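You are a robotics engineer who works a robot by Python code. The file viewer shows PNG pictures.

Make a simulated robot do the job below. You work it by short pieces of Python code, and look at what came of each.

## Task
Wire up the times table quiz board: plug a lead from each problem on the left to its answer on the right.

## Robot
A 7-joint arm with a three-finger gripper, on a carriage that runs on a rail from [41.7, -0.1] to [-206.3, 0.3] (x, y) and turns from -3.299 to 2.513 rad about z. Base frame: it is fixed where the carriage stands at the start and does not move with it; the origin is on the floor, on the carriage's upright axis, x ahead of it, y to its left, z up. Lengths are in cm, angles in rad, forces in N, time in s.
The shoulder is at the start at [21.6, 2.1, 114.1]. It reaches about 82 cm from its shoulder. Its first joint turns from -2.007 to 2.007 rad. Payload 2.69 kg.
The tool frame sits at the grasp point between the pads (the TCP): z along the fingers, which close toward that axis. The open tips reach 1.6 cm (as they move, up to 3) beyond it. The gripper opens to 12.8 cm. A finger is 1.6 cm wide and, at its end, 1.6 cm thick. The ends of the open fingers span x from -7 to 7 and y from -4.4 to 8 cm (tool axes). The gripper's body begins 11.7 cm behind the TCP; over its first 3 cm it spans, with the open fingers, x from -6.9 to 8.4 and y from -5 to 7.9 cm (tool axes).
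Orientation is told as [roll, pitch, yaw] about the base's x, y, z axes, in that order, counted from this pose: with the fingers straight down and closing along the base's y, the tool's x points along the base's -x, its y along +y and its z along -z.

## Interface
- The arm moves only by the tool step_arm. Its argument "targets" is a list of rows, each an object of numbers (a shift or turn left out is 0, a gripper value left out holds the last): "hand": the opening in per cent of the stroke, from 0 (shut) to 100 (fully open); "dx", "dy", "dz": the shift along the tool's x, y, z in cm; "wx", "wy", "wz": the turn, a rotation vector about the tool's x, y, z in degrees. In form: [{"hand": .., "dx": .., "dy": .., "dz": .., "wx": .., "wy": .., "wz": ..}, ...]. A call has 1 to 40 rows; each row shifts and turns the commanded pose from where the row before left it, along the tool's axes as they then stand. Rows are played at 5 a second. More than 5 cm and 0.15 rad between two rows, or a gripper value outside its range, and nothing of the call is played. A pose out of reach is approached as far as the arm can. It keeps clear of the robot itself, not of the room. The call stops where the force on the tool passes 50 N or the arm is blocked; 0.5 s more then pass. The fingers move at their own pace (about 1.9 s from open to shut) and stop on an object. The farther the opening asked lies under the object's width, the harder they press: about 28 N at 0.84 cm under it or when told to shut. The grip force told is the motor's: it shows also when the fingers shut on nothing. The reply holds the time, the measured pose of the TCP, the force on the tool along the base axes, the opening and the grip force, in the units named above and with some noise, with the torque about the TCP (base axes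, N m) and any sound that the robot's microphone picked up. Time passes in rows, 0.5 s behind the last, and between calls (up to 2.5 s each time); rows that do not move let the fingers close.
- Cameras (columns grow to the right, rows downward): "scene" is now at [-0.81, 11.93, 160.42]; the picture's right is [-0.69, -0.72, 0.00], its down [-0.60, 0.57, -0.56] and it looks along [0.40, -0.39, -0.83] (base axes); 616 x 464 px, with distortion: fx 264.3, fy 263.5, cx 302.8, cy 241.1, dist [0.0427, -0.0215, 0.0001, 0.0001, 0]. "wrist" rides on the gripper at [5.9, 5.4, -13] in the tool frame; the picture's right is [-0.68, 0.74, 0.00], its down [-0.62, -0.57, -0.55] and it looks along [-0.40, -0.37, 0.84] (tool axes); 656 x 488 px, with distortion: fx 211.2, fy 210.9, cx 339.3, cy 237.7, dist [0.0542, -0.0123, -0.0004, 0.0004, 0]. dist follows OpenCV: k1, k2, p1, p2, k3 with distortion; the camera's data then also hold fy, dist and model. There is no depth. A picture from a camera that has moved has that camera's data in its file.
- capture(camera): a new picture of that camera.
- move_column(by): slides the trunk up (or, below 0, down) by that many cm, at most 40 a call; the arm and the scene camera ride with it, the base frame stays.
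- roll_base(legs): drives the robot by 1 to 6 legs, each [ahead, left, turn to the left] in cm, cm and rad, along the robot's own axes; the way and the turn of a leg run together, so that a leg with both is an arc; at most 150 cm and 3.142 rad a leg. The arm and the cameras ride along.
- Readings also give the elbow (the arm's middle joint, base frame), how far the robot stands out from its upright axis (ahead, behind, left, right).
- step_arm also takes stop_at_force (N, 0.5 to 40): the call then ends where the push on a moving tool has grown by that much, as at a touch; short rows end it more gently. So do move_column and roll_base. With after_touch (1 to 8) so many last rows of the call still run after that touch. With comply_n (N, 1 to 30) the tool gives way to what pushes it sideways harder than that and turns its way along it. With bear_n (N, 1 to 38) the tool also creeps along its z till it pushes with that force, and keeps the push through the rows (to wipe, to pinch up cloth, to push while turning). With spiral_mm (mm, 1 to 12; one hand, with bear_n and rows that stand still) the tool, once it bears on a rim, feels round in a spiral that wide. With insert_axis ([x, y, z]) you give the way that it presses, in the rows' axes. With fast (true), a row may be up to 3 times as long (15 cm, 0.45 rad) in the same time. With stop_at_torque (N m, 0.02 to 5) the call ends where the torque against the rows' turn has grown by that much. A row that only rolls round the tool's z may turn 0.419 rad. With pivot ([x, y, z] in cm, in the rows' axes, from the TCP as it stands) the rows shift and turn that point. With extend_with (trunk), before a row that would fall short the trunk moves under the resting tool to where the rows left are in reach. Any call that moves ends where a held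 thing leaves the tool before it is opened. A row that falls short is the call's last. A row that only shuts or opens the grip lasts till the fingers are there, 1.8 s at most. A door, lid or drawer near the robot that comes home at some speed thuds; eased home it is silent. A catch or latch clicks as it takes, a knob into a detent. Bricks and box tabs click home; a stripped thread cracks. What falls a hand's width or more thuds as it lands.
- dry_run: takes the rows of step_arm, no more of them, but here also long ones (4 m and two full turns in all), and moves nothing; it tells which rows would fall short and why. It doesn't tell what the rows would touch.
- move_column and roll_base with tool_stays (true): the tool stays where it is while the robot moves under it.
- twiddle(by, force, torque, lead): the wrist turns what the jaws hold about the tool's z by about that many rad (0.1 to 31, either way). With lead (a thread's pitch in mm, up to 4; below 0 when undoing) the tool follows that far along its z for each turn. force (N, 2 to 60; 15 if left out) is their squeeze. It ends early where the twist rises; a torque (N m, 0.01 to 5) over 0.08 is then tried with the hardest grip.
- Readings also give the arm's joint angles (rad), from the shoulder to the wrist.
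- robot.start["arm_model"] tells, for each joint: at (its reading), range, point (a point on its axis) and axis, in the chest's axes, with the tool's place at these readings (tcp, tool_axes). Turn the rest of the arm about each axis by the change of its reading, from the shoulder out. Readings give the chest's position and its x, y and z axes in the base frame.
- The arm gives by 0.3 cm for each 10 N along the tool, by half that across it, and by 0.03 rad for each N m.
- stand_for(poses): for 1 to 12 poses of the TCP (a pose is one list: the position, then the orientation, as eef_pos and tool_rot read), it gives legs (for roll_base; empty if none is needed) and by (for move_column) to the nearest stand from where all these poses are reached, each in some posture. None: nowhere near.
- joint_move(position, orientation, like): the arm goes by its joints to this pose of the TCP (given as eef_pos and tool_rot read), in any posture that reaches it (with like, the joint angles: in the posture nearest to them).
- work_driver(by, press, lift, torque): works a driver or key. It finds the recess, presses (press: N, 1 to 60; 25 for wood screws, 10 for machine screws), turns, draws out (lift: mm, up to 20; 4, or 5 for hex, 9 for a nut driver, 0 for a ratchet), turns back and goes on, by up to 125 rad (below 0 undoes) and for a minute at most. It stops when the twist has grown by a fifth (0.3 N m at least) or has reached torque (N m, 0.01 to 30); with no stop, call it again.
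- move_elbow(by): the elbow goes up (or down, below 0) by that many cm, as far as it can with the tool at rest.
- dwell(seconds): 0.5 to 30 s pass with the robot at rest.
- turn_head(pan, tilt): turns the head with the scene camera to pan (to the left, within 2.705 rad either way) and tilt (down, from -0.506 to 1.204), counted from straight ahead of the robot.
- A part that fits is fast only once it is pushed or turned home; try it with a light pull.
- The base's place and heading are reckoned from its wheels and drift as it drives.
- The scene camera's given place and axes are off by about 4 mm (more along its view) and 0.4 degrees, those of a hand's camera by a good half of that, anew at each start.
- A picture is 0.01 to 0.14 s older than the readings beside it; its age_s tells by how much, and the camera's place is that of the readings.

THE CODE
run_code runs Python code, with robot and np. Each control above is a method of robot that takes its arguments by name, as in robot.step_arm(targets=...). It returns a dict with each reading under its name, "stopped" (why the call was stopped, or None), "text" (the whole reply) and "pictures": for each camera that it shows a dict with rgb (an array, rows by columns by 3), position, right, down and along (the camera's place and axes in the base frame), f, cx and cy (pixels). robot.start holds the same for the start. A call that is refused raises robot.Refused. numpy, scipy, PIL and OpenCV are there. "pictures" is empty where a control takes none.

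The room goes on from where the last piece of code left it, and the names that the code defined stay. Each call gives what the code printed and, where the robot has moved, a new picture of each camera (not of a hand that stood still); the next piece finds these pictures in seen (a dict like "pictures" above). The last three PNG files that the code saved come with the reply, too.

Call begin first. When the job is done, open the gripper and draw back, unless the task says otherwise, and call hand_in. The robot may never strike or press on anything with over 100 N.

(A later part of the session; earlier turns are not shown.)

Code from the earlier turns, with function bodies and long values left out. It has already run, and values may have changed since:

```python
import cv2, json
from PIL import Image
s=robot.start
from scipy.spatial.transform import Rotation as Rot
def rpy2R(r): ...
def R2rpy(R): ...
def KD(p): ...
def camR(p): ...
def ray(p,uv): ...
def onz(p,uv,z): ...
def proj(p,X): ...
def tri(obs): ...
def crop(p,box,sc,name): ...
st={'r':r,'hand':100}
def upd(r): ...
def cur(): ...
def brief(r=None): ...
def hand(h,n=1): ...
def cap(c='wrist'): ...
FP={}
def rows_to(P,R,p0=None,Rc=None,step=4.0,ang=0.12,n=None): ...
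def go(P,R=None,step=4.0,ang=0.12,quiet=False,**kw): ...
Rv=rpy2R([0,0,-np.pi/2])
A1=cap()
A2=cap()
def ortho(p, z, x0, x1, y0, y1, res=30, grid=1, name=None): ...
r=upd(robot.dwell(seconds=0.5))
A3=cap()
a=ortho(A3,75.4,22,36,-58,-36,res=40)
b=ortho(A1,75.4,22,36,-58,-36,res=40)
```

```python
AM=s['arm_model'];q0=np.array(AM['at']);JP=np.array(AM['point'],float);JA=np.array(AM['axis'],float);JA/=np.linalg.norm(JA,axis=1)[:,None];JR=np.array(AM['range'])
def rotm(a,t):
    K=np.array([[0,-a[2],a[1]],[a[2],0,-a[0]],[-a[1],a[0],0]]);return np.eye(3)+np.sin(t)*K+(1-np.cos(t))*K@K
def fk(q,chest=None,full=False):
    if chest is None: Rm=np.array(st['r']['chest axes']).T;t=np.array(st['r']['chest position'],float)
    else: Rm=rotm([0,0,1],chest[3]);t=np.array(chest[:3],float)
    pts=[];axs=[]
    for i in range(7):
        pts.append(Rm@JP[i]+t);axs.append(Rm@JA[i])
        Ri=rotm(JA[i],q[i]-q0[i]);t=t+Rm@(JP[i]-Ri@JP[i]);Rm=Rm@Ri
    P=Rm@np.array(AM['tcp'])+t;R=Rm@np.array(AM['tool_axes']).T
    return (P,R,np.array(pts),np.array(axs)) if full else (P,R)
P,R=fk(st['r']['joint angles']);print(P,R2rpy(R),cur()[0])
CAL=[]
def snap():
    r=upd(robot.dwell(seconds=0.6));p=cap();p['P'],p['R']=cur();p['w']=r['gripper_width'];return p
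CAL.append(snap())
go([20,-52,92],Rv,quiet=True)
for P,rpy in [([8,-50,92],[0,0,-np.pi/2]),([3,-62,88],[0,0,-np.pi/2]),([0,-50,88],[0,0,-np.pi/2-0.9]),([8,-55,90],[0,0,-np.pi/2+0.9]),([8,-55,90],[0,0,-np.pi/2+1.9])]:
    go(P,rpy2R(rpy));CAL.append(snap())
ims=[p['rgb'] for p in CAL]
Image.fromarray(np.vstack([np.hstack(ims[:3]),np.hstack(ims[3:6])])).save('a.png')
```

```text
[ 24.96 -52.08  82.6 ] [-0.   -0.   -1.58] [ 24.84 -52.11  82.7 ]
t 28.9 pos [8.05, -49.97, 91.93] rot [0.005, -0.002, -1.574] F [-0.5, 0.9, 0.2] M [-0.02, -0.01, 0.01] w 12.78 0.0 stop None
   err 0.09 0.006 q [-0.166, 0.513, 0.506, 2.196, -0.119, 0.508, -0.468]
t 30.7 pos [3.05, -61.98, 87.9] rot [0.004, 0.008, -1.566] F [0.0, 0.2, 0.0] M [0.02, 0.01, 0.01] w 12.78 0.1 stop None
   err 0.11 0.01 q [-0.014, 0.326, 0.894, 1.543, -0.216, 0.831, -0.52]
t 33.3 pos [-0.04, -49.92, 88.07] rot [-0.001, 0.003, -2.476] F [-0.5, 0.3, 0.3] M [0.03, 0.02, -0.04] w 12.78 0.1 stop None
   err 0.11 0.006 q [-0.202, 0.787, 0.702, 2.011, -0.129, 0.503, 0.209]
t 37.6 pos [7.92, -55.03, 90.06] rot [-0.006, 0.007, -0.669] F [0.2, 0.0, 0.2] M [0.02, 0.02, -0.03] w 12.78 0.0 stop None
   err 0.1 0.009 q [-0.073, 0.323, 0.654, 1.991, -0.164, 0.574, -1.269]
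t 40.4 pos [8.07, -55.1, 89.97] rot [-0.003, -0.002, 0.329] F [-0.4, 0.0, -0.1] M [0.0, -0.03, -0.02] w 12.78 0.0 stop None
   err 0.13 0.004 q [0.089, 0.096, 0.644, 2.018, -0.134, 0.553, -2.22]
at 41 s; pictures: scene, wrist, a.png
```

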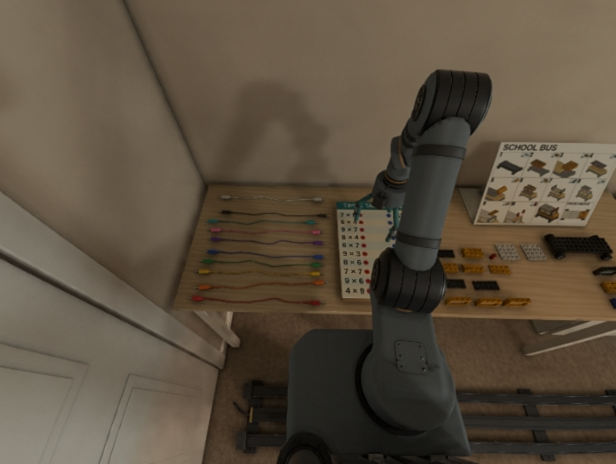

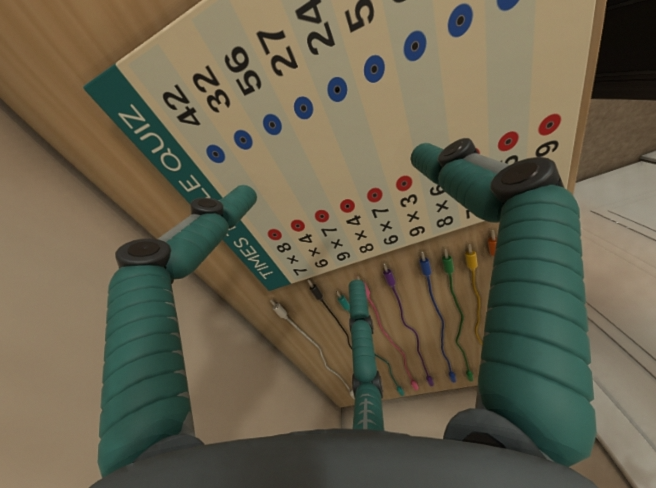

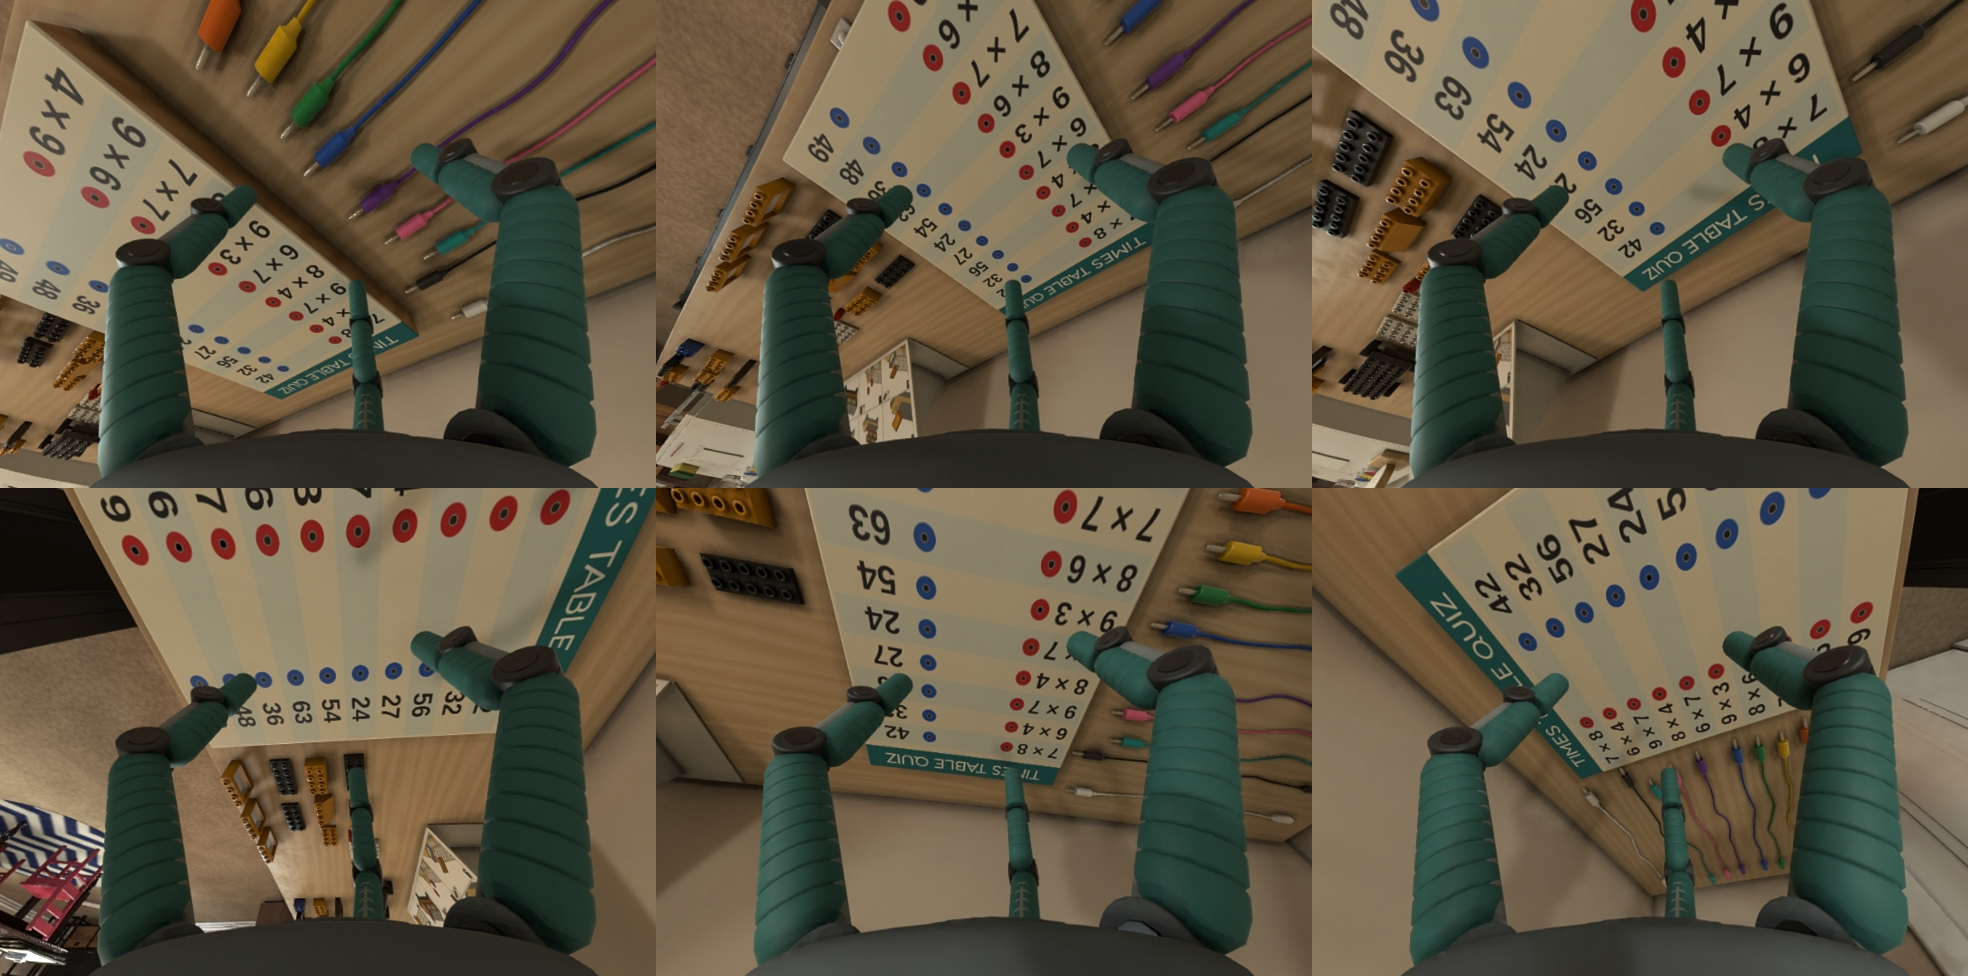

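```python
from scipy.optimize import least_squares
from scipy import ndimage as ndi
def blobs(p):
    im=p['rgb'].astype(float)+1;R_,G_,B_=im[...,0],im[...,1],im[...,2]
    out=[]
    for kind,m in (('r',(R_>1.75*G_)&(R_>1.75*B_)&(B_>0.65*G_)&(R_>45)),('b',(B_>1.15*R_)&(B_>1.12*G_))):
        m=ndi.binary_fill_holes(m);lab,n=ndi.label(m)
        for i in range(1,n+1):
            mm=(lab==i);a=mm.sum()
            if a<40 or a>1500: continue
            ys,xs=np.nonzero(mm)
            if xs.min()==0 or ys.min()==0 or xs.max()==mm.shape[1]-1 or ys.max()==mm.shape[0]-1: continue
            cn=cv2.findContours(mm.astype('u1'),cv2.RETR_EXTERNAL,cv2.CHAIN_APPROX_NONE)[0][0][:,0].astype(float)
            W=np.array([onz(p,c,st.get('zb',78.7)) for c in cn])[:,:2]
            A=np.c_[2*W,np.ones(len(W))];sol=np.linalg.lstsq(A,(W**2).sum(1),rcond=None)[0]
            rad=np.sqrt(sol[2]+sol[0]**2+sol[1]**2);res=np.std(np.linalg.norm(W-sol[:2],axis=1))
            if 0.65<rad<1.1 and res<0.085:
                X=np.array([sol[0],sol[1],st.get('zb',78.7)]);out.append((kind,proj(p,X)[0],X,rad))
    return out
for p in CAL:
    p['bl']=blobs(p)
    print([(k,round(X[0],1),round(X[1],1),round(rad,2)) for k,uv,X,rad in p['bl']])
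```

```text
[('r', np.float64(10.8), np.float64(-34.3), np.float64(0.81)), ('r', np.float64(10.8), np.float64(-37.9), np.float64(0.81)), ('r', np.float64(10.8), np.float64(-41.5), np.float64(0.84)), ('r', np.float64(10.8), np.float64(-48.7), np.float64(0.84)), ('r', np.float64(10.8), np.float64(-52.3), np.float64(0.83)), ('r', np.float64(10.7), np.float64(-55.9), np.float64(0.84)), ('r', np.float64(10.7), np.float64(-59.5), np.float64(0.78)), ('r', np.float64(10.7), np.float64(-63.1), np.float64(0.8)), ('r', np.float64(10.7), np.float64(-66.8), np.float64(0.78)), ('b', np.float64(-0.5), np.float64(-37.8), np.float64(0.78)), ('b', np.float64(-0.5), np.float64(-41.4), np.float64(0.77)), ('b', np.float64(-0.6), np.float64(-52.3), np.float64(0.79)), ('b', np.float64(-0.6), np.float64(-55.8), np.float64(0.74)), ('b', np.float64(-0.6), np.float64(-59.5), np.float64(0.75)), ('b', np.float64(-0.6), np.float64(-63.1), np.float64(0.73)), ('b', np.float64(-0.6), np.float64(-66.7), np.float64(0.71))]
[('r', np.float64(11.3), np.float64(-38.1), np.float64(0.87)), ('r', np.float64(11.3), np.float64(-41.7), np.float64(0.86)), ('r', np.float64(11.3), np.float64(-45.2), np.float64(0.85)), ('r', np.float64(11.3), np.float64(-48.8), np.float64(0.85)), ('r', np.float64(11.3), np.float64(-52.3), np.float64(0.84)), ('r', np.float64(11.2), np.float64(-55.8), np.float64(0.83)), ('r', np.float64(11.2), np.float64(-59.4), np.float64(0.82)), ('r', np.float64(11.2), np.float64(-66.5), np.float64(0.8)), ('b', np.float64(0.1), np.float64(-34.5), np.float64(0.83)), ('b', np.float64(0.1), np.float64(-38.1), np.float64(0.84)), ('b', np.float64(0.1), np.float64(-41.6), np.float64(0.81)), ('b', np.float64(0.1), np.float64(-45.2), np.float64(0.81)), ('b', np.float64(0.1), np.float64(-48.7), np.float64(0.8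)), ('b', np.float64(0.1), np.float64(-52.3), np.float64(0.79)), ('b', np.float64(0.1), np.float64(-55.8), np.float64(0.77)), ('b', np.float64(0.1), np.float64(-59.3), np.float64(0.77)), ('b', np.float64(0.1), np.float64(-62.9), np.float64(0.72)), ('b', np.float64(0.1), np.float64(-66.4), np.float64(0.76))]
[('r', np.float64(11.2), np.float64(-55.6), np.float64(0.88)), ('r', np.float64(11.2), np.float64(-59.2), np.float64(0.87)), ('r', np.float64(11.2), np.float64(-62.8), np.float64(0.87)), ('b', np.float64(0.0), np.float64(-44.9), np.float64(0.87)), ('b', np.float64(0.0), np.float64(-48.4), np.float64(0.86)), ('b', np.float64(0.0), np.float64(-52.0), np.float64(0.86)), ('b', np.float64(-0.0), np.float64(-55.6), np.float64(0.84)), ('b', np.float64(-0.0), np.float64(-59.2), np.float64(0.85)), ('b', np.float64(-0.0), np.float64(-62.7), np.float64(0.83)), ('b', np.float64(-0.0), np.float64(-66.3), np.float64(0.83))]
[('r', np.float64(11.2), np.float64(-66.5), np.float64(0.89)), ('r', np.float64(11.2), np.float64(-62.9), np.float64(0.89)), ('r', np.float64(11.2), np.float64(-59.3), np.float64(0.88)), ('r', np.float64(11.2), np.float64(-55.8), np.float64(0.89)), ('r', np.float64(11.3), np.float64(-52.2), np.float64(0.88)), ('r', np.float64(11.3), np.float64(-48.6), np.float64(0.88)), ('r', np.float64(11.3), np.float64(-45.0), np.float64(0.88)), ('r', np.float64(11.3), np.float64(-41.5), np.float64(0.88)), ('r', np.float64(11.3), np.float64(-37.9), np.float64(0.88)), ('r', np.float64(11.3), np.float64(-34.3), np.float64(0.88)), ('b', np.float64(0.0), np.float64(-55.7), np.float64(0.83)), ('b', np.float64(0.0), np.float64(-52.2), np.float64(0.84)), ('b', np.float64(0.1), np.float64(-48.6), np.float64(0.82)), ('b', np.float64(0.1), np.float64(-45.0), np.float64(0.83)), ('b', np.float64(0.1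), np.float64(-41.4), np.float64(0.83))]
[('r', np.float64(11.4), np.float64(-41.5), np.float64(0.88)), ('r', np.float64(11.4), np.float64(-45.1), np.float64(0.87)), ('r', np.float64(11.3), np.float64(-48.6), np.float64(0.87)), ('r', np.float64(11.3), np.float64(-52.2), np.float64(0.85)), ('r', np.float64(11.3), np.float64(-55.8), np.float64(0.84)), ('r', np.float64(11.3), np.float64(-59.4), np.float64(0.83)), ('r', np.float64(11.3), np.float64(-62.9), np.float64(0.81)), ('r', np.float64(11.3), np.float64(-66.5), np.float64(0.81)), ('b', np.float64(0.1), np.float64(-45.0), np.float64(0.87)), ('b', np.float64(0.1), np.float64(-48.6), np.float64(0.86)), ('b', np.float64(0.1), np.float64(-52.2), np.float64(0.85)), ('b', np.float64(0.1), np.float64(-55.8), np.float64(0.83)), ('b', np.float64(0.1), np.float64(-59.4), np.float64(0.82)), ('b', np.float64(0.1), np.float64(-62.9), np.float64(0.8)), ('b', np.float64(0.0), np.float64(-66.5), np.float64(0.82))]
[('r', np.float64(11.6), np.float64(-34.2), np.float64(0.87)), ('r', np.float64(11.6), np.float64(-37.8), np.float64(0.86)), ('r', np.float64(11.5), np.float64(-48.5), np.float64(0.86)), ('r', np.float64(11.5), np.float64(-52.1), np.float64(0.85)), ('r', np.float64(11.5), np.float64(-55.6), np.float64(0.85)), ('r', np.float64(11.5), np.float64(-59.2), np.float64(0.82)), ('r', np.float64(11.5), np.float64(-62.7), np.float64(0.8)), ('r', np.float64(11.5), np.float64(-66.3), np.float64(0.81)), ('b', np.float64(0.3), np.float64(-41.3), np.float64(0.87)), ('b', np.float64(0.3), np.float64(-44.9), np.float64(0.87)), ('b', np.float64(0.3), np.float64(-48.5), np.float64(0.86)), ('b', np.float64(0.3), np.float64(-52.0), np.float64(0.87)), ('b', np.float64(0.3), np.float64(-55.6), np.float64(0.86)), ('b', np.float64(0.3), np.float64(-59.2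), np.float64(0.85)), ('b', np.float64(0.3), np.float64(-62.7), np.float64(0.84)), ('b', np.float64(0.3), np.float64(-66.3), np.float64(0.85))]
at 41 s; pictures: none, as the robot has not moved
```

```python
def sock(b,kind,i):
    # i = 0 (top row, far) .. 9 (bottom row, near); b=(x,y,z,yaw,pitch,gap)
    l=np.array([(0.5 if kind=='r' else -0.5)*b[5],(i-4.5)*b[4],0]);return np.array(b[:3])+rotm([0,0,1],b[3])@l
def fixcam(p,c):
    q=dict(p);Rc=camR(p);q['position']=np.array(p['position'])+Rc@np.array(c[:3]);M=Rc@Rot.from_rotvec(c[3:6]).as_matrix()
    q['right'],q['down'],q['along']=M.T;return q
def assoc(p,b):
    out=[]
    for k,uv,X,rad in p['bl']:
        d=[np.linalg.norm(sock(b,k,i)[:2]-X[:2]) for i in range(10)];i=int(np.argmin(d))
        if d[i]<1.2: out.append((k,i,uv))
    return out
b0=np.array([5.65,-50.4,78.7,0,3.58,11.25])
def resid(x,ps):
    rr=[]
    for p in ps:
        q=fixcam(p,x[6:]);a=assoc(p,b0)
        rr.append((proj(q,[sock(x,k,i) for k,i,uv in a])-np.array([uv for k,i,uv in a])).ravel())
    return np.concatenate(rr+[x[6:9]/0.25*1.0,x[9:12]/0.0045*1.0])
o=least_squares(resid,np.r_[b0,np.zeros(6)],args=(CAL,));print(np.round(o.x,4).tolist(),np.sqrt(np.mean(o.fun**2)))
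for p in CAL: print(np.round(resid(o.x,[p])[:-6].reshape(-1,2).mean(0),2),np.round(resid(o.x,[p])[:-6].std(),2))
```

```text
[5.7425, -50.3289, 79.1944, -0.0024, 3.5008, 10.9893, 0.0006, -0.017, -0.0381, 0.0, -0.0013, -0.0015] 0.38592147010252964
[-0.01  0.18] 0.32
[-0.51  0.23] 0.47
[ 0.76 -0.2 ] 0.49
[-0.28 -0.03] 0.19
[0.47 0.11] 0.26
[-0.16 -0.29] 0.15
at 41 s; pictures: none, as the robot has not moved
```

```python
BRD=o.x[:6].copy();st['zb']=BRD[2];CC=o.x[6:].copy()
p=CAL[1];camT=dict(p);camT['position']=p['R'].T@(np.array(p['position'])-p['P'])
M=np.mean([q['R'].T@camR(q) for q in CAL],0);camT['right'],camT['down'],camT['along']=M.T
camT['position']=np.mean([q['R'].T@(np.array(q['position'])-q['P']) for q in CAL],0);print(camT['position'],M)
FANG={'A':np.pi/2,'B':-np.pi/6,'C':7*np.pi/6}
def tipc(f,w,zt): return np.array([(w/2+0.8)*np.cos(FANG[f]),(w/2+0.8)*np.sin(FANG[f]),zt])
def sphere_pts(cam,c,rad):
    d=c-np.array(cam['position']);d/=np.linalg.norm(d);a=np.cross(d,[0.3,0.2,1]);a/=np.linalg.norm(a);b=np.cross(d,a)
    t=np.linspace(0,2*np.pi,40);return proj(cam,c+rad*(np.outer(np.cos(t),a)+np.outer(np.sin(t),b)))
def over(rgb,box,sc,curves,gain=1.0):
    x0,y0,x1,y1=box
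    im=cv2.resize(np.clip(rgb[y0:y1,x0:x1]*gain,0,255).astype('u1'),None,fx=sc,fy=sc,interpolation=cv2.INTER_CUBIC)
    for pts,col in curves:
        q=((np.array(pts)-[x0,y0]+0.5)*sc-0.5)
        cv2.polylines(im,[np.round(q*16).astype('i4')],False,col,1,cv2.LINE_AA,4)
    return im
ims=[]
for h,w in [(30,3.79),(20,2.51),(10,1.3)]:
    ims.append(over(FP[h]['rgb'],(295,175,385,265),6,[(sphere_pts(camT,tipc(f,w,zt),0.8),col) for f in 'ABC' for zt,col in[(2.1,(255,0,0))]],1.4))
Image.fromarray(np.hstack(ims)).save('a.png')
```

```text
[  5.82   5.43 -13.13] [[-0.68 -0.62 -0.4 ]
 [ 0.74 -0.57 -0.37]
 [ 0.   -0.55  0.84]]
at 41 s; pictures: a.png
```

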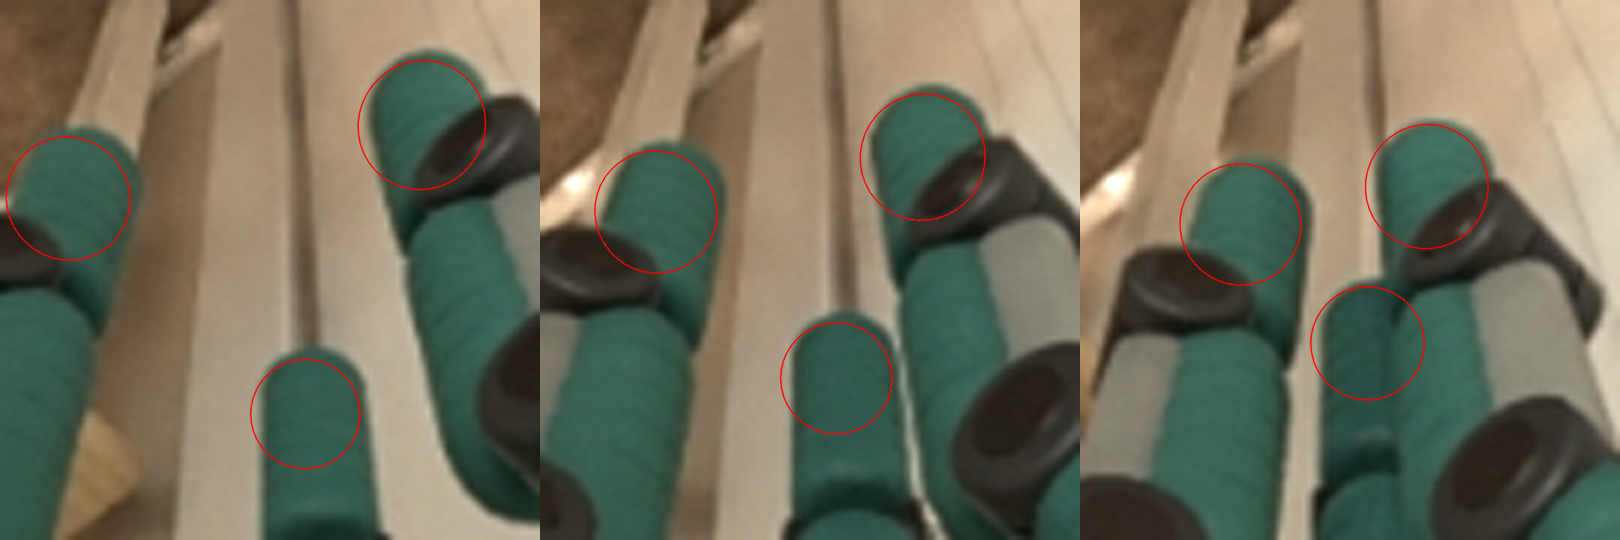

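```python
print([np.round(q['R'].T@(np.array(q['position'])-q['P']),2).tolist() for q in CAL])
ZT=2.25;WG=1.8
def gframe(f,phi,D,N):
    a=FANG[f];ut=np.array([np.cos(a),np.sin(a),0]);zt=np.array([0,0,1.])
    D=np.array(D,float);N=np.array(N,float)
    z=np.sin(phi)*D-np.cos(phi)*N;u=np.cos(phi)*D+np.sin(phi)*N
    return np.array([u,np.cross(z,u),z]).T@np.array([ut,np.cross(zt,ut),zt])
def pinch_t(f,w=WG):
    a=FANG[f];return np.array([-0.5*(w/2+0.8)*np.cos(a),-0.5*(w/2+0.8)*np.sin(a),ZT])
def ik(P,R,q,chest,it=60):
    q=np.array(q,float)
    for _ in range(it):
        p,Rm,pts,axs=fk(q,chest,True)
        e=np.r_[(P-p)/30,Rot.from_matrix(R@Rm.T).as_rotvec()]
        if np.linalg.norm(e)<1e-3: return q,True
        J=np.vstack([np.cross(axs,p-pts).T/30,axs.T])
        dq=J.T@np.linalg.solve(J@J.T+0.003*np.eye(6),e);dq*=min(1,0.4/np.abs(dq).max())
        q=np.clip(q+dq,JR[:,0]+0.03,JR[:,1]-0.03)
    return q,False
rng=np.random.default_rng(0)
def iks(P,R,chest,n=12):
    out=[]
    for i in range(n):
        q,ok=ik(P,R,rng.uniform([-1.2,-1.5,0.2,0.6,-2.5,-2.3,-2.5],[1.2,1.5,1.5,2.3,2.5,2.3,2.5]),chest)
        if ok: out.append(q)
    return out
import time
phi=np.radians(55);Z=np.array([0,0,1.]);X_=np.array([1.,0,0]);Y_=np.array([0,1.,0])
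ch=[15,0,116,-np.pi/2]
t0=time.time()
for nm,pt,D,N in [('P1',[28,-31,75.8],-X_,Z),('P1',[28,-55,75.8],-X_,Z),('P1',[28,-72,75.8],-X_,Z),('P2',[45,-35,75.8],X_,Z),('P2',[45,-60,75.8],X_,Z),
    ('Ib-x',[0,-35,81.5],-Z,-X_),('Ib-x',[0,-66,81.5],-Z,-X_),('Ir+x',[11,-35,81.5],-Z,X_),('Ir+x',[11,-66,81.5],-Z,X_),('Ir+y',[11,-35,81.5],-Z,Y_),('Ir+y',[11,-66,81.5],-Z,Y_)]:
    R=gframe('A',phi,D,N);P=np.array(pt)-R@pinch_t('A');so=iks(P,R,ch)
    print(nm,pt,len(so),[np.round(q,1).tolist() for q in so[:3]])
print(time.time()-t0)
```

```text
[[5.83, 5.66, -13.15], [5.8, 5.47, -13.06], [5.87, 5.37, -13.19], [5.88, 5.48, -13.14], [5.74, 5.36, -13.13], [5.82, 5.23, -13.09]]
P1 [28, -31, 75.8] 9 [[0.3, -1.6, 1.6, 1.1, -0.7, 1.7, -2.2], [-1.2, 0.3, 1.4, 1.9, -1.0, 1.0, -1.7], [0.4, -1.7, 1.6, 1.0, -0.8, 1.8, -2.3]]
P1 [28, -55, 75.8] 4 [[-0.5, -0.2, 1.7, 0.7, -1.2, 1.8, -2.7], [-0.6, -0.1, 1.7, 0.8, -1.2, 1.8, -2.6], [-0.2, -0.5, 1.9, 0.3, -1.4, 2.2, -3.0]]
P1 [28, -72, 75.8] 0 []
P2 [45, -35, 75.8] 9 [[0.9, -1.6, 1.4, 2.0, -0.3, -1.4, 1.7], [1.3, -2.0, 1.4, 1.7, 2.0, 1.1, -1.9], [-0.9, 1.2, 1.5, 2.2, 1.4, 1.0, -2.5]]
P2 [45, -60, 75.8] 9 [[0.6, -0.9, 1.6, 1.0, 1.2, 1.0, -1.2], [0.2, -0.4, 1.5, 1.3, -1.3, -1.1, 2.2], [0.3, -0.6, 1.5, 1.3, -1.3, -1.1, 2.3]]
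Ib-x [0, -35, 81.5] 11 [[1.8, -1.3, 1.1, 1.8, 0.5, 0.9, 1.7], [1.4, -0.8, 1.0, 2.1, 0.7, 0.8, 1.5], [0.4, 0.7, 1.0, 2.1, 0.2, 0.8, 1.4]]
Ib-x [0, -66, 81.5] 0 []
Ir+x [11, -35, 81.5] 10 [[-1.9, 1.9, 1.0, 1.9, -1.5, 0.7, 1.0], [-1.4, 1.5, 1.0, 2.3, -2.0, 0.7, 1.6], [-1.0, 1.0, 1.0, 2.5, -2.2, 0.8, 2.0]]
Ir+x [11, -66, 81.5] 8 [[-0.4, 0.2, 1.3, 1.2, 2.7, -1.1, -2.1], [-0.2, 0.0, 1.3, 1.2, -1.1, 1.2, 0.4], [-0.3, 0.1, 1.3, 1.2, -1.1, 1.1, 0.4]]
Ir+y [11, -35, 81.5] 0 []
Ir+y [11, -66, 81.5] 12 [[1.0, -1.3, 1.0, 1.9, -2.8, 0.4, 1.3], [1.6, -1.9, 1.2, 1.3, 1.7, -0.2, -3.0], [1.1, -1.4, 1.1, 1.8, 0.6, -0.4, -1.7]]
2.2045018672943115
at 41 s; pictures: none, as the robot has not moved
```

```python
for q in CAL: print(np.round(Rot.from_matrix((q['R'].T@camR(q))@camR(camT).T).as_rotvec(),4), np.round(q['R']@(q['R'].T@(np.array(q['position'])-q['P'])-camT['position']),2), q['P'])
def viaeef(p):
    q=dict(p);q['position']=p['P']+p['R']@camT['position'];M=p['R']@camR(camT);q['right'],q['down'],q['along']=M.T;return q
o2=least_squares(resid,np.r_[b0,np.zeros(6)],args=([viaeef(p) for p in CAL],));print(np.round(o2.x,4).tolist(),np.sqrt(np.mean(o2.fun**2)))
for p in CAL: print(np.round(resid(o2.x,[viaeef(p)])[:-6].reshape(-1,2).mean(0),2))
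for i in range(3):
    p=snap();print(p['P'],p['position'],st['r']['chest position'],fk(st['r']['joint angles'])[0])
```

```text
[-0. -0.  0.] [0.23 0.01 0.02] [ 24.84 -52.12  82.7 ]
[-0.  0. -0.] [ 0.04 -0.02 -0.07] [  8.09 -49.97  91.92]
[0. 0. 0.] [-0.06  0.04  0.06] [  3.07 -61.94  87.93]
[-0.  0.  0.] [ 0.08 -0.01  0.02] [  0.01 -49.93  88.06]
[ 0. -0.  0.] [ 0.02 -0.11 -0.  ] [  7.92 -55.02  90.05]
[ 0. -0. -0.] [ 0.07 -0.18 -0.03] [  8.06 -55.09  89.96]
[5.6256, -50.2565, 79.3671, -0.0002, 3.4844, 10.9428, -0.1421, 0.0602, -0.0734, 0.0008, 0.0, -0.002] 0.3754104378876192
[ 0.13 -0.15]
[-0.16 -0.09]
[-0.71 -0.4 ]
[0.27 0.16]
[0.31 0.67]
[ 0.02 -0.22]
[  8.07 -55.1   89.96] [  0.84 -52.   103.03] [14.94, 0.1, 116.31] [  8.12 -55.    90.04]
[  8.07 -55.1   89.96] [  0.84 -52.   103.03] [14.94, 0.1, 116.31] [  8.12 -55.    90.04]
[  8.06 -55.1   89.96] [  0.84 -52.   103.03] [14.94, 0.1, 116.31] [  8.12 -55.    90.04]
at 43 s; pictures: scene, wrist
```

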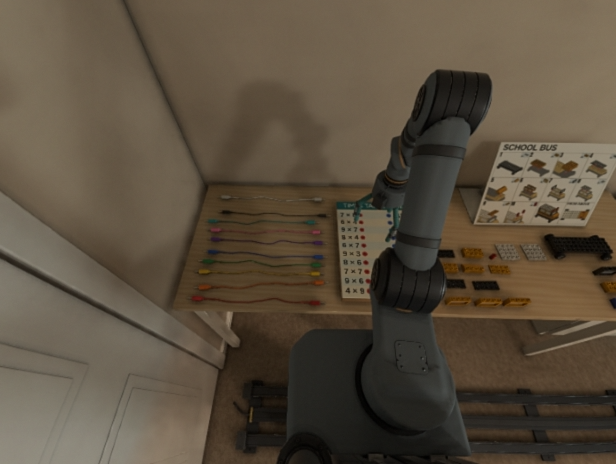

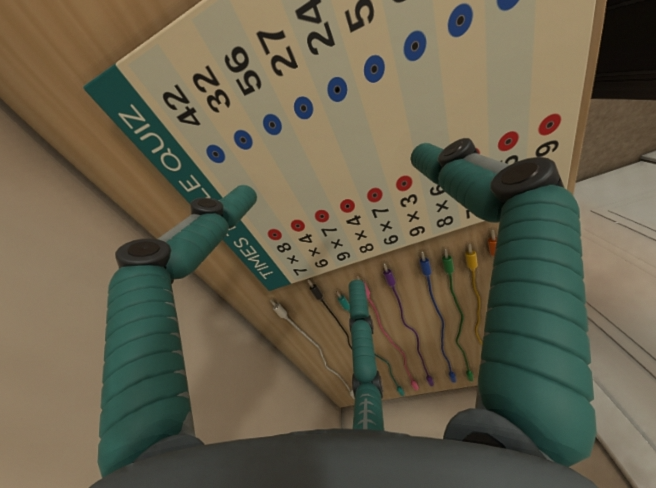

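```python
go([12,-55,98],Rv)
r=upd(robot.roll_base(legs=[[0,22,0]]));brief();print(r['robot x, y, heading'],r['stands out'])
go([36,-62,98],Rv);B1=snap()
go([52,-58,98],rpy2R([0,0,-0.3]));B2=snap()
Image.fromarray(np.vstack([ortho(B1,75.5,15,80,-90,-25,res=12,grid=5),ortho(B2,75.5,15,80,-90,-25,res=12,grid=5)])).save('a.png')
Image.fromarray(B1['rgb']).save('b.png')
```

```text
t 46.3 pos [11.97, -54.99, 98.06] rot [-0.001, -0.004, -1.57] F [0.3, 0.4, 0.0] M [0.03, 0.0, -0.03] w 12.78 0.0 stop None
   err 0.07 0.004 q [-0.208, 0.408, 0.449, 1.939, -0.229, 0.874, -0.417]
t 48.4 pos [33.94, -55.11, 97.9] rot [-0.001, -0.002, -1.566] F [-0.5, 0.3, 0.4] M [0.01, 0.04, 0.01] w 12.78 0.1 stop None
[36.78, 0.17, -1.561] [62.9, 21.9, 26.1, 264.2]
t 49.3 pos [35.97, -61.88, 98.18] rot [-0.003, 0.0, -1.566] F [0.1, 0.1, 0.1] M [-0.03, 0.01, 0.02] w 12.78 0.1 stop None
   err 0.22 0.006 q [-0.185, 0.295, 0.637, 1.576, -0.295, 1.086, -0.394]
t 52.6 pos [52.16, -58.14, 98.13] rot [-0.001, 0.005, -0.305] F [-0.4, 0.1, -0.3] M [0.0, -0.04, -0.04] w 12.78 0.1 stop None
   err 0.25 0.007 q [-0.264, -0.016, 0.572, 1.696, -0.279, 1.025, -1.248]
at 53 s; pictures: scene, wrist, a.png, b.png
```

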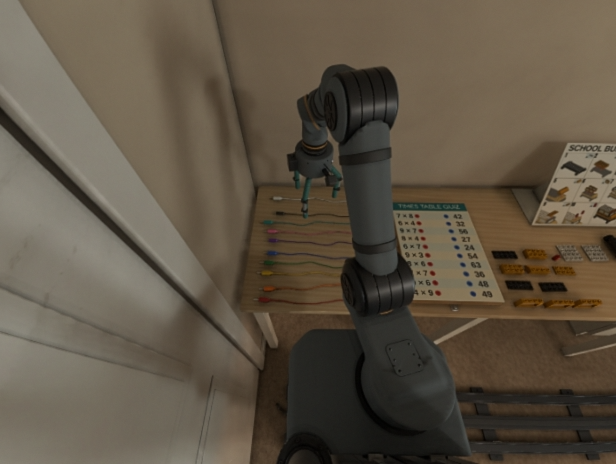

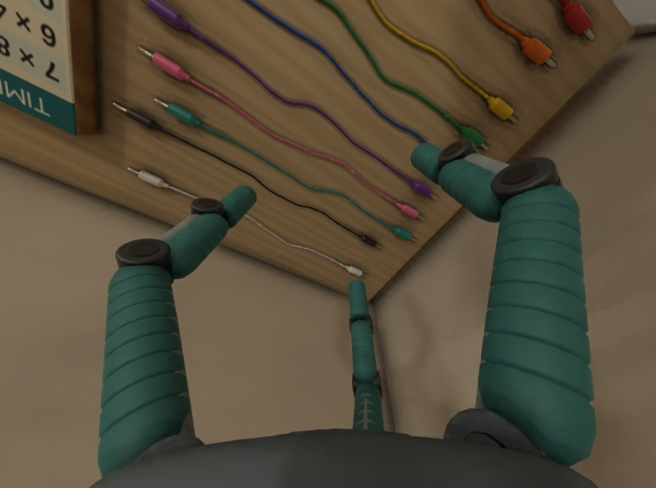

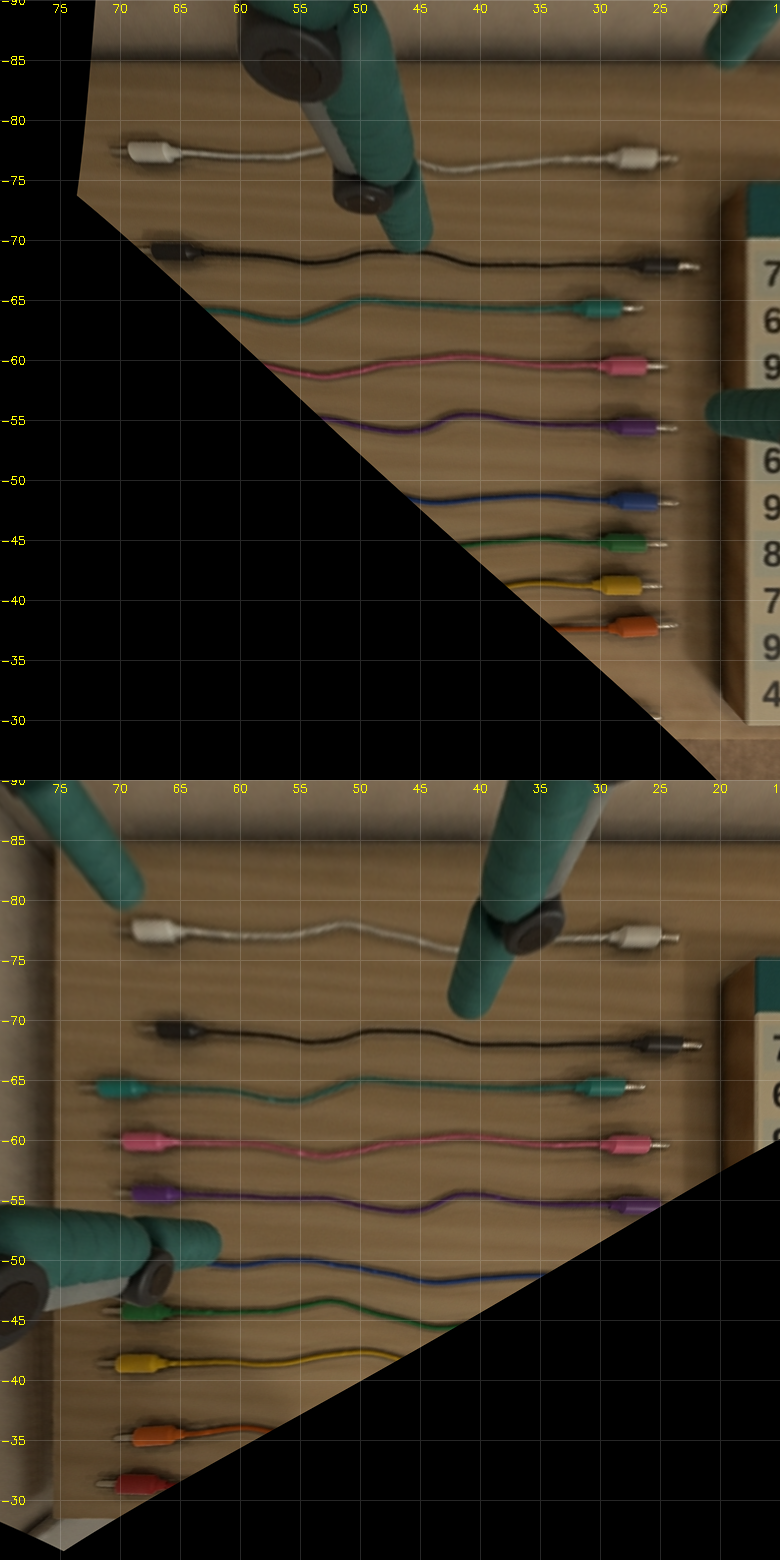

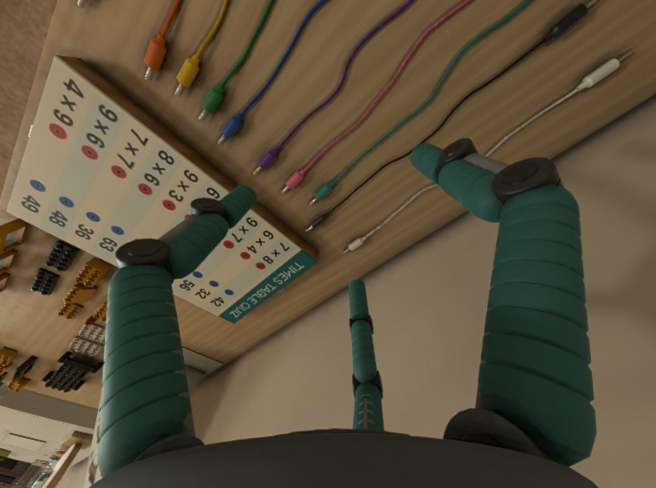

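```python
def pose_for(f,phi,pt,D,N,w=WG):
    R=gframe(f,phi,D,N);return np.array(pt,float)-R@pinch_t(f,w),R
def best(so):
    if not so: return None
    so=[q for q in so if q[5]>0 and abs(q[4])<2.0] or so
    return np.round(min(so,key=lambda q:np.sum((q[[0,1,4,6]])**2)),1).tolist()
for cz in (116,104):
  for bx,nm,f,pt,D,N in [(41,'P1','B',[28,-31,75.8],-X_,Z),(41,'P1','B',[28,-55,75.8],-X_,Z),(41,'P1','B',[30,-64,75.8],-X_,Z),(41,'P1','B',[26,-68,75.8],-X_,Z),(41,'P1','B',[28,-76,75.8],-X_,Z),
    (0,'Ib','B',[0,-35,81.5],-Z,-X_),(0,'Ib','B',[0,-66,81.5],-Z,-X_),(-10,'Ib','B',[0,-66,81.5],-Z,-X_),(15,'P2','A',[33,-66,75.8],X_,Z),(15,'P2','A',[33,-35,75.8],X_,Z),(15,'Ir','A',[11,-35,81.5],-Z,X_),(15,'Ir','A',[11,-66,81.5],-Z,X_)]:
    P,R=pose_for(f,phi,pt,D,N);so=iks(P,R,[bx,0,cz,-np.pi/2],16)
    print(cz,bx,nm,pt,len(so),best(so))
```

```text
116 41 P1 [28, -31, 75.8] 14 [0.4, -1.5, 1.4, 2.2, -1.1, 0.7, 0.8]
116 41 P1 [28, -55, 75.8] 12 [0.0, -0.4, 1.4, 1.6, -1.5, 1.2, 0.1]
116 41 P1 [30, -64, 75.8] 11 [-0.2, -0.1, 1.6, 1.0, -1.4, 1.4, -0.5]
116 41 P1 [26, -68, 75.8] 7 [-0.1, -0.1, 1.8, 0.6, -1.4, 1.5, -0.8]
116 41 P1 [28, -76, 75.8] 0 None
116 0 Ib [0, -35, 81.5] 12 [0.1, 0.8, 1.0, 2.5, 1.1, 0.5, 3.0]
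116 0 Ib [0, -66, 81.5] 12 [0.4, -0.2, 1.3, 1.1, 0.4, 1.2, -2.1]
116 -10 Ib [0, -66, 81.5] 15 [0.4, -0.3, 1.2, 1.2, 0.5, 1.0, -2.0]
116 15 P2 [33, -66, 75.8] 11 [0.2, -0.1, 1.6, 0.9, 0.8, 1.3, -1.3]
116 15 P2 [33, -35, 75.8] 13 [-0.7, 1.5, 1.4, 2.1, 0.9, 0.9, -2.2]
116 15 Ir [11, -35, 81.5] 11 [0.5, -1.5, 1.0, 2.3, -0.9, 0.6, 1.5]
116 15 Ir [11, -66, 81.5] 12 [-0.3, 0.1, 1.3, 1.2, -1.1, 1.2, 0.4]
104 41 P1 [28, -31, 75.8] 7 [0.4, -1.4, 1.0, 2.5, -1.0, 0.8, 0.6]
104 41 P1 [28, -55, 75.8] 10 [-0.2, -0.0, 1.0, 1.9, -1.5, 1.2, -0.0]
104 41 P1 [30, -64, 75.8] 12 [-0.3, 0.1, 1.2, 1.4, -1.5, 1.4, -0.5]
104 41 P1 [26, -68, 75.8] 9 [-0.1, -0.0, 1.3, 1.1, -1.5, 1.5, -0.7]
104 41 P1 [28, -76, 75.8] 0 None
104 0 Ib [0, -35, 81.5] 5 [-0.1, 1.1, 0.5, 2.5, 0.2, 0.9, -2.7]
104 0 Ib [0, -66, 81.5] 14 [0.5, -0.3, 1.0, 1.2, 0.2, 1.4, -2.0]
104 -10 Ib [0, -66, 81.5] 13 [0.3, -0.3, 0.9, 1.3, 0.4, 1.2, -1.9]
104 15 P2 [33, -66, 75.8] 15 [0.3, -0.2, 1.2, 1.3, 0.8, 1.3, -1.2]
104 15 P2 [33, -35, 75.8] 8 [-0.7, 1.5, 1.0, 2.4, 0.7, 0.9, -2.1]
104 15 Ir [11, -35, 81.5] 10 [0.3, -1.2, 0.5, 2.5, -0.8, 0.9, 1.2]
104 15 Ir [11, -66, 81.5] 10 [-0.2, -0.0, 1.0, 1.3, -1.0, 1.4, 0.2]
at 53 s; pictures: none, as the robot has not moved
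```

```python
def dry(P,R):
    r=robot.dry_run(targets=rows_to(P,R,n=12));print(r['text'][:600])
hand(22);brief()
go([42,-58,96],rpy2R([0,0,-0.52]))
upd(robot.move_column(by=-6));brief()
upd(robot.roll_base(legs=[[0,4,0]]));brief();print(st['r']['robot x, y, heading'],st['r']['chest position'])
P,R=pose_for('B',phi,[27,-67,84],-X_,Z)
dry(P,R)
```

```text
t 54.7 pos [52.15, -58.13, 98.14] rot [0.002, 0.004, -0.305] F [-0.6, 0.0, 0.9] M [-0.01, 0.0, -0.01] w 2.79 0.0 stop None
t 55.8 pos [41.71, -57.94, 95.93] rot [0.003, -0.009, -0.526] F [-0.4, 0.5, 0.1] M [0.03, -0.02, -0.01] w 2.79 0.0 stop None
   err 0.3 0.011 q [-0.131, 0.075, 0.552, 1.854, -0.209, 0.852, -1.213]
t 57.0 pos [41.93, -58.02, 89.85] rot [0.0, -0.009, -0.522] F [-0.4, -0.7, -0.3] M [0.0, -0.02, -0.03] w 2.79 0.1 stop None
t 58.4 pos [45.77, -57.91, 89.87] rot [0.0, -0.008, -0.523] F [0.4, 0.2, 0.4] M [0.01, 0.0, 0.04] w 2.79 0.0 stop None
[40.94, -0.31, -1.558] [40.67, -0.0, 110.4]
every row is in reach
at 58 s; pictures: scene, wrist
```

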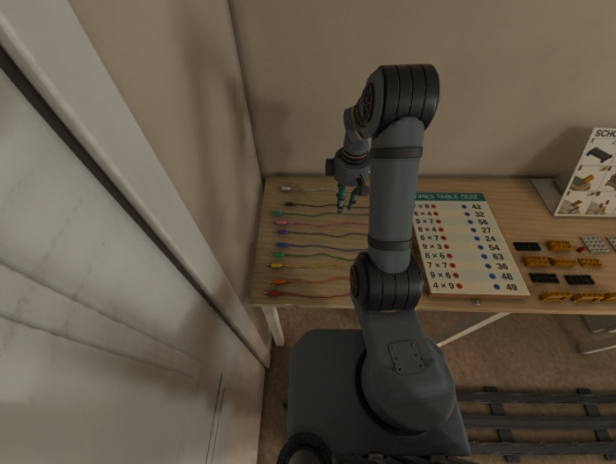

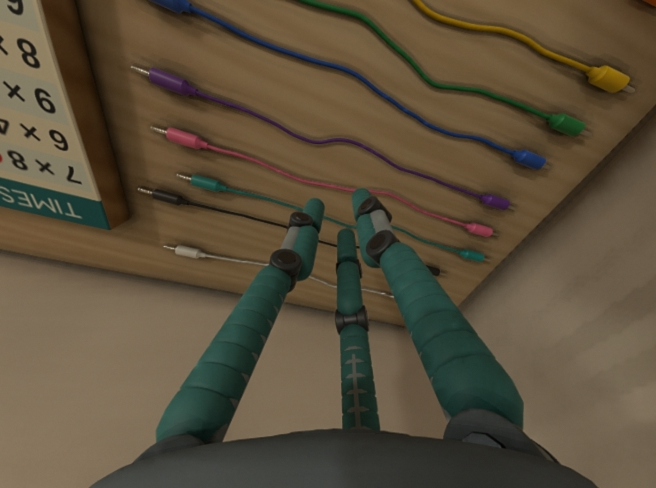

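```python
go(P,R,step=2.5,ang=0.09);C1=snap();print(st['r']['text'])
P,R=pose_for('B',phi,[27,-67.8,79.5],-X_,Z)
go(P,R,step=1.5);C2=snap()
Image.fromarray(np.hstack([ortho(viaeef(C1),75.7,19,35,-74,-58,res=35),ortho(viaeef(C2),75.7,19,35,-74,-58,res=35)])).save('a.png')
```

```text
t 61.1 pos [28.37, -67.07, 86.02] rot [-0.614, 0.791, -0.79] F [-0.8, 0.4, 0.8] M [0.0, 0.0, 0.0] w 2.79 0.1 stop None
   err 0.08 0.007 q [-0.232, 0.099, 1.222, 1.185, -1.454, 1.447, -0.681]
time: 61.7
eef_pos: [28.38, -67.07, 86.04]
tool_rot: [-0.615, 0.788, -0.786]
wrist_force: [-0.7, 0.8, -0.6]
mean force: [0.12, -0.21, -0.21]
moment: [-0.02, 0.0, 0.0]
gripper_width: 2.79
finger_force: 0.1
joint angles: [-0.232, 0.099, 1.218, 1.19, -1.454, 1.442, -0.677]
elbow: [48.56, -49.26, 117.08]
trunk travel left (down, up): [-72.1, 26.9]
robot x, y, heading: [40.96, -0.31, -1.558]
stands out: [73.9, 21.8, 22.1, 268.2]
chest position: [40.71, -0.0, 110.4]
chest axes: [[0.0117, -0.9999, 0.0], [0.9999, 0.0117, 0.0], [0.0, 0.0, 1.0]]
head pan, tilt: [0.0, 1.0]
t 62.8 pos [28.35, -67.72, 81.37] rot [-0.623, 0.787, -0.788] F [0.2, -0.7, 0.3] M [-0.03, 0.02, 0.02] w 2.79 0.0 stop None
   err 0.14 0.004 q [-0.22, 0.084, 1.372, 1.054, -1.461, 1.429, -0.651]
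at 63 s; pictures: scene, wrist, a.png
```

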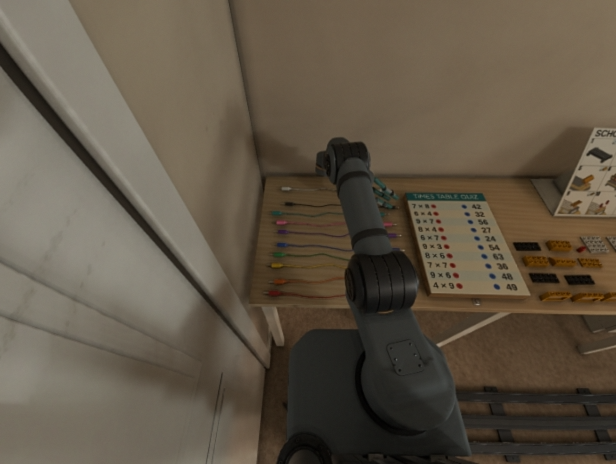

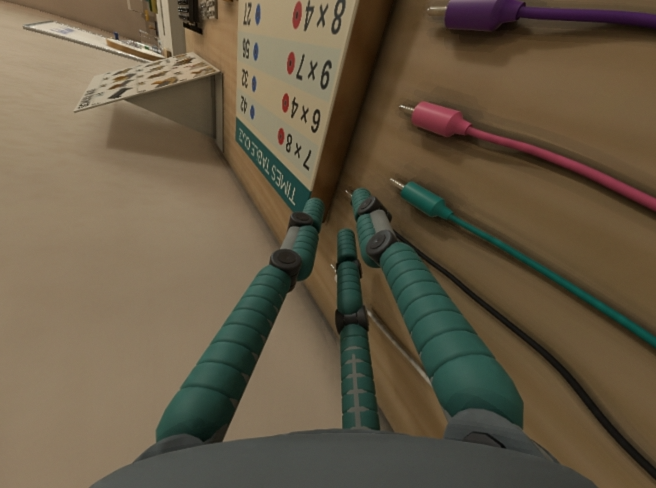

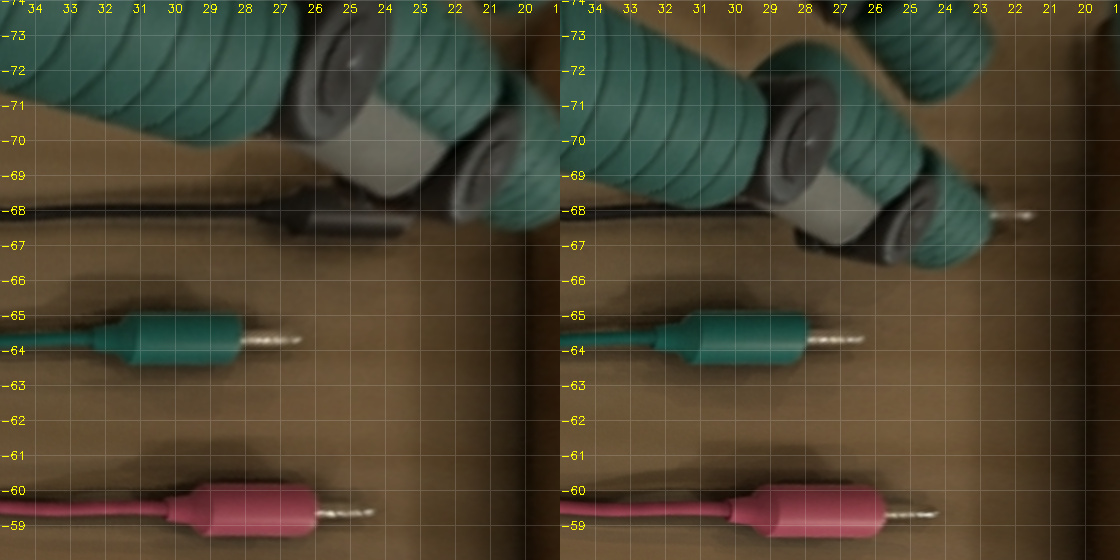

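```python
phi=np.radians(60)
def pinch_w(f):
    P,R=cur();return P+R@pinch_t(f,st['r']['gripper_width'])
def shift(d,n=1,hand_=None,**kw):
    R=cur()[1];t=R.T@np.array(d,float)/n
    row=dict(dx=float(t[0]),dy=float(t[1]),dz=float(t[2]))
    if hand_ is not None: row['hand']=hand_
    return upd(robot.step_arm(targets=[row]*n,**kw))
def fine(P,R,tol=0.05,it=3):
    for i in range(it):
        p,Rm=cur()
        if np.linalg.norm(p-P)<tol and np.linalg.norm(Rot.from_matrix(Rm.T@R).as_rotvec())<0.008: break
        upd(robot.step_arm(targets=rows_to(P,R,step=1.0,ang=0.05)+[{}]))
P,R=pose_for('B',phi,[25.8,-67.9,78.0],-X_,Z,2.8)
go(P,R,step=1.0,ang=0.05);fine(P,R);brief();print(pinch_w('B'))
r=shift([0,0,-1.2],4,stop_at_force=4);brief();print(pinch_w('B'))
C3=snap()
r=shift([0,0,-1.5],18,stop_at_force=3);brief();print(pinch_w('B'))
C4=snap();print(st['r']['mean force'],pinch_w('B'))
Image.fromarray(np.hstack([over(c['rgb'],(280,150,420,290),5,[],1.5) for c in (C3,C4)])).save('a.png')
```

```text
t 64.2 pos [27.17, -67.86, 80.05] rot [-0.716, 0.853, -0.858] F [0.6, 0.4, 0.0] M [-0.01, 0.01, -0.01] w 2.79 0.1 stop None
   err 0.06 0.005 q [-0.213, 0.072, 1.506, 0.899, -1.553, 1.536, -0.693]
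t 65.7 pos [27.18, -68.13, 79.94] rot [-0.707, 0.848, -0.857] F [-0.6, -0.6, -0.1] M [-0.01, -0.03, -0.01] w 2.79 0.1 stop None
[ 25.79 -68.12  77.86]
t 67.2 pos [27.12, -67.88, 79.17] rot [-0.707, 0.848, -0.859] F [0.0, -0.5, 1.9] M [-0.01, -0.01, -0.01] w 2.79 0.0 stop stopped in row 4: the force on the tool changed by as much as was asked; the commanded pose now lies on the row's line, as far along as the tool got
[ 25.73 -67.86  77.09]
t 69.0 pos [27.12, -67.88, 79.17] rot [-0.709, 0.847, -0.861] F [0.4, -0.7, 1.9] M [-0.02, 0.02, 0.02] w 2.79 0.1 stop stopped in row 4: the force on the tool changed by as much as was asked; the commanded pose now lies on the row's line, as far along as the tool got
[ 25.73 -67.87  77.09]
[-0.29, -0.23, 0.56] [ 25.73 -67.85  77.09]
at 70 s; pictures: scene, wrist, a.png
```

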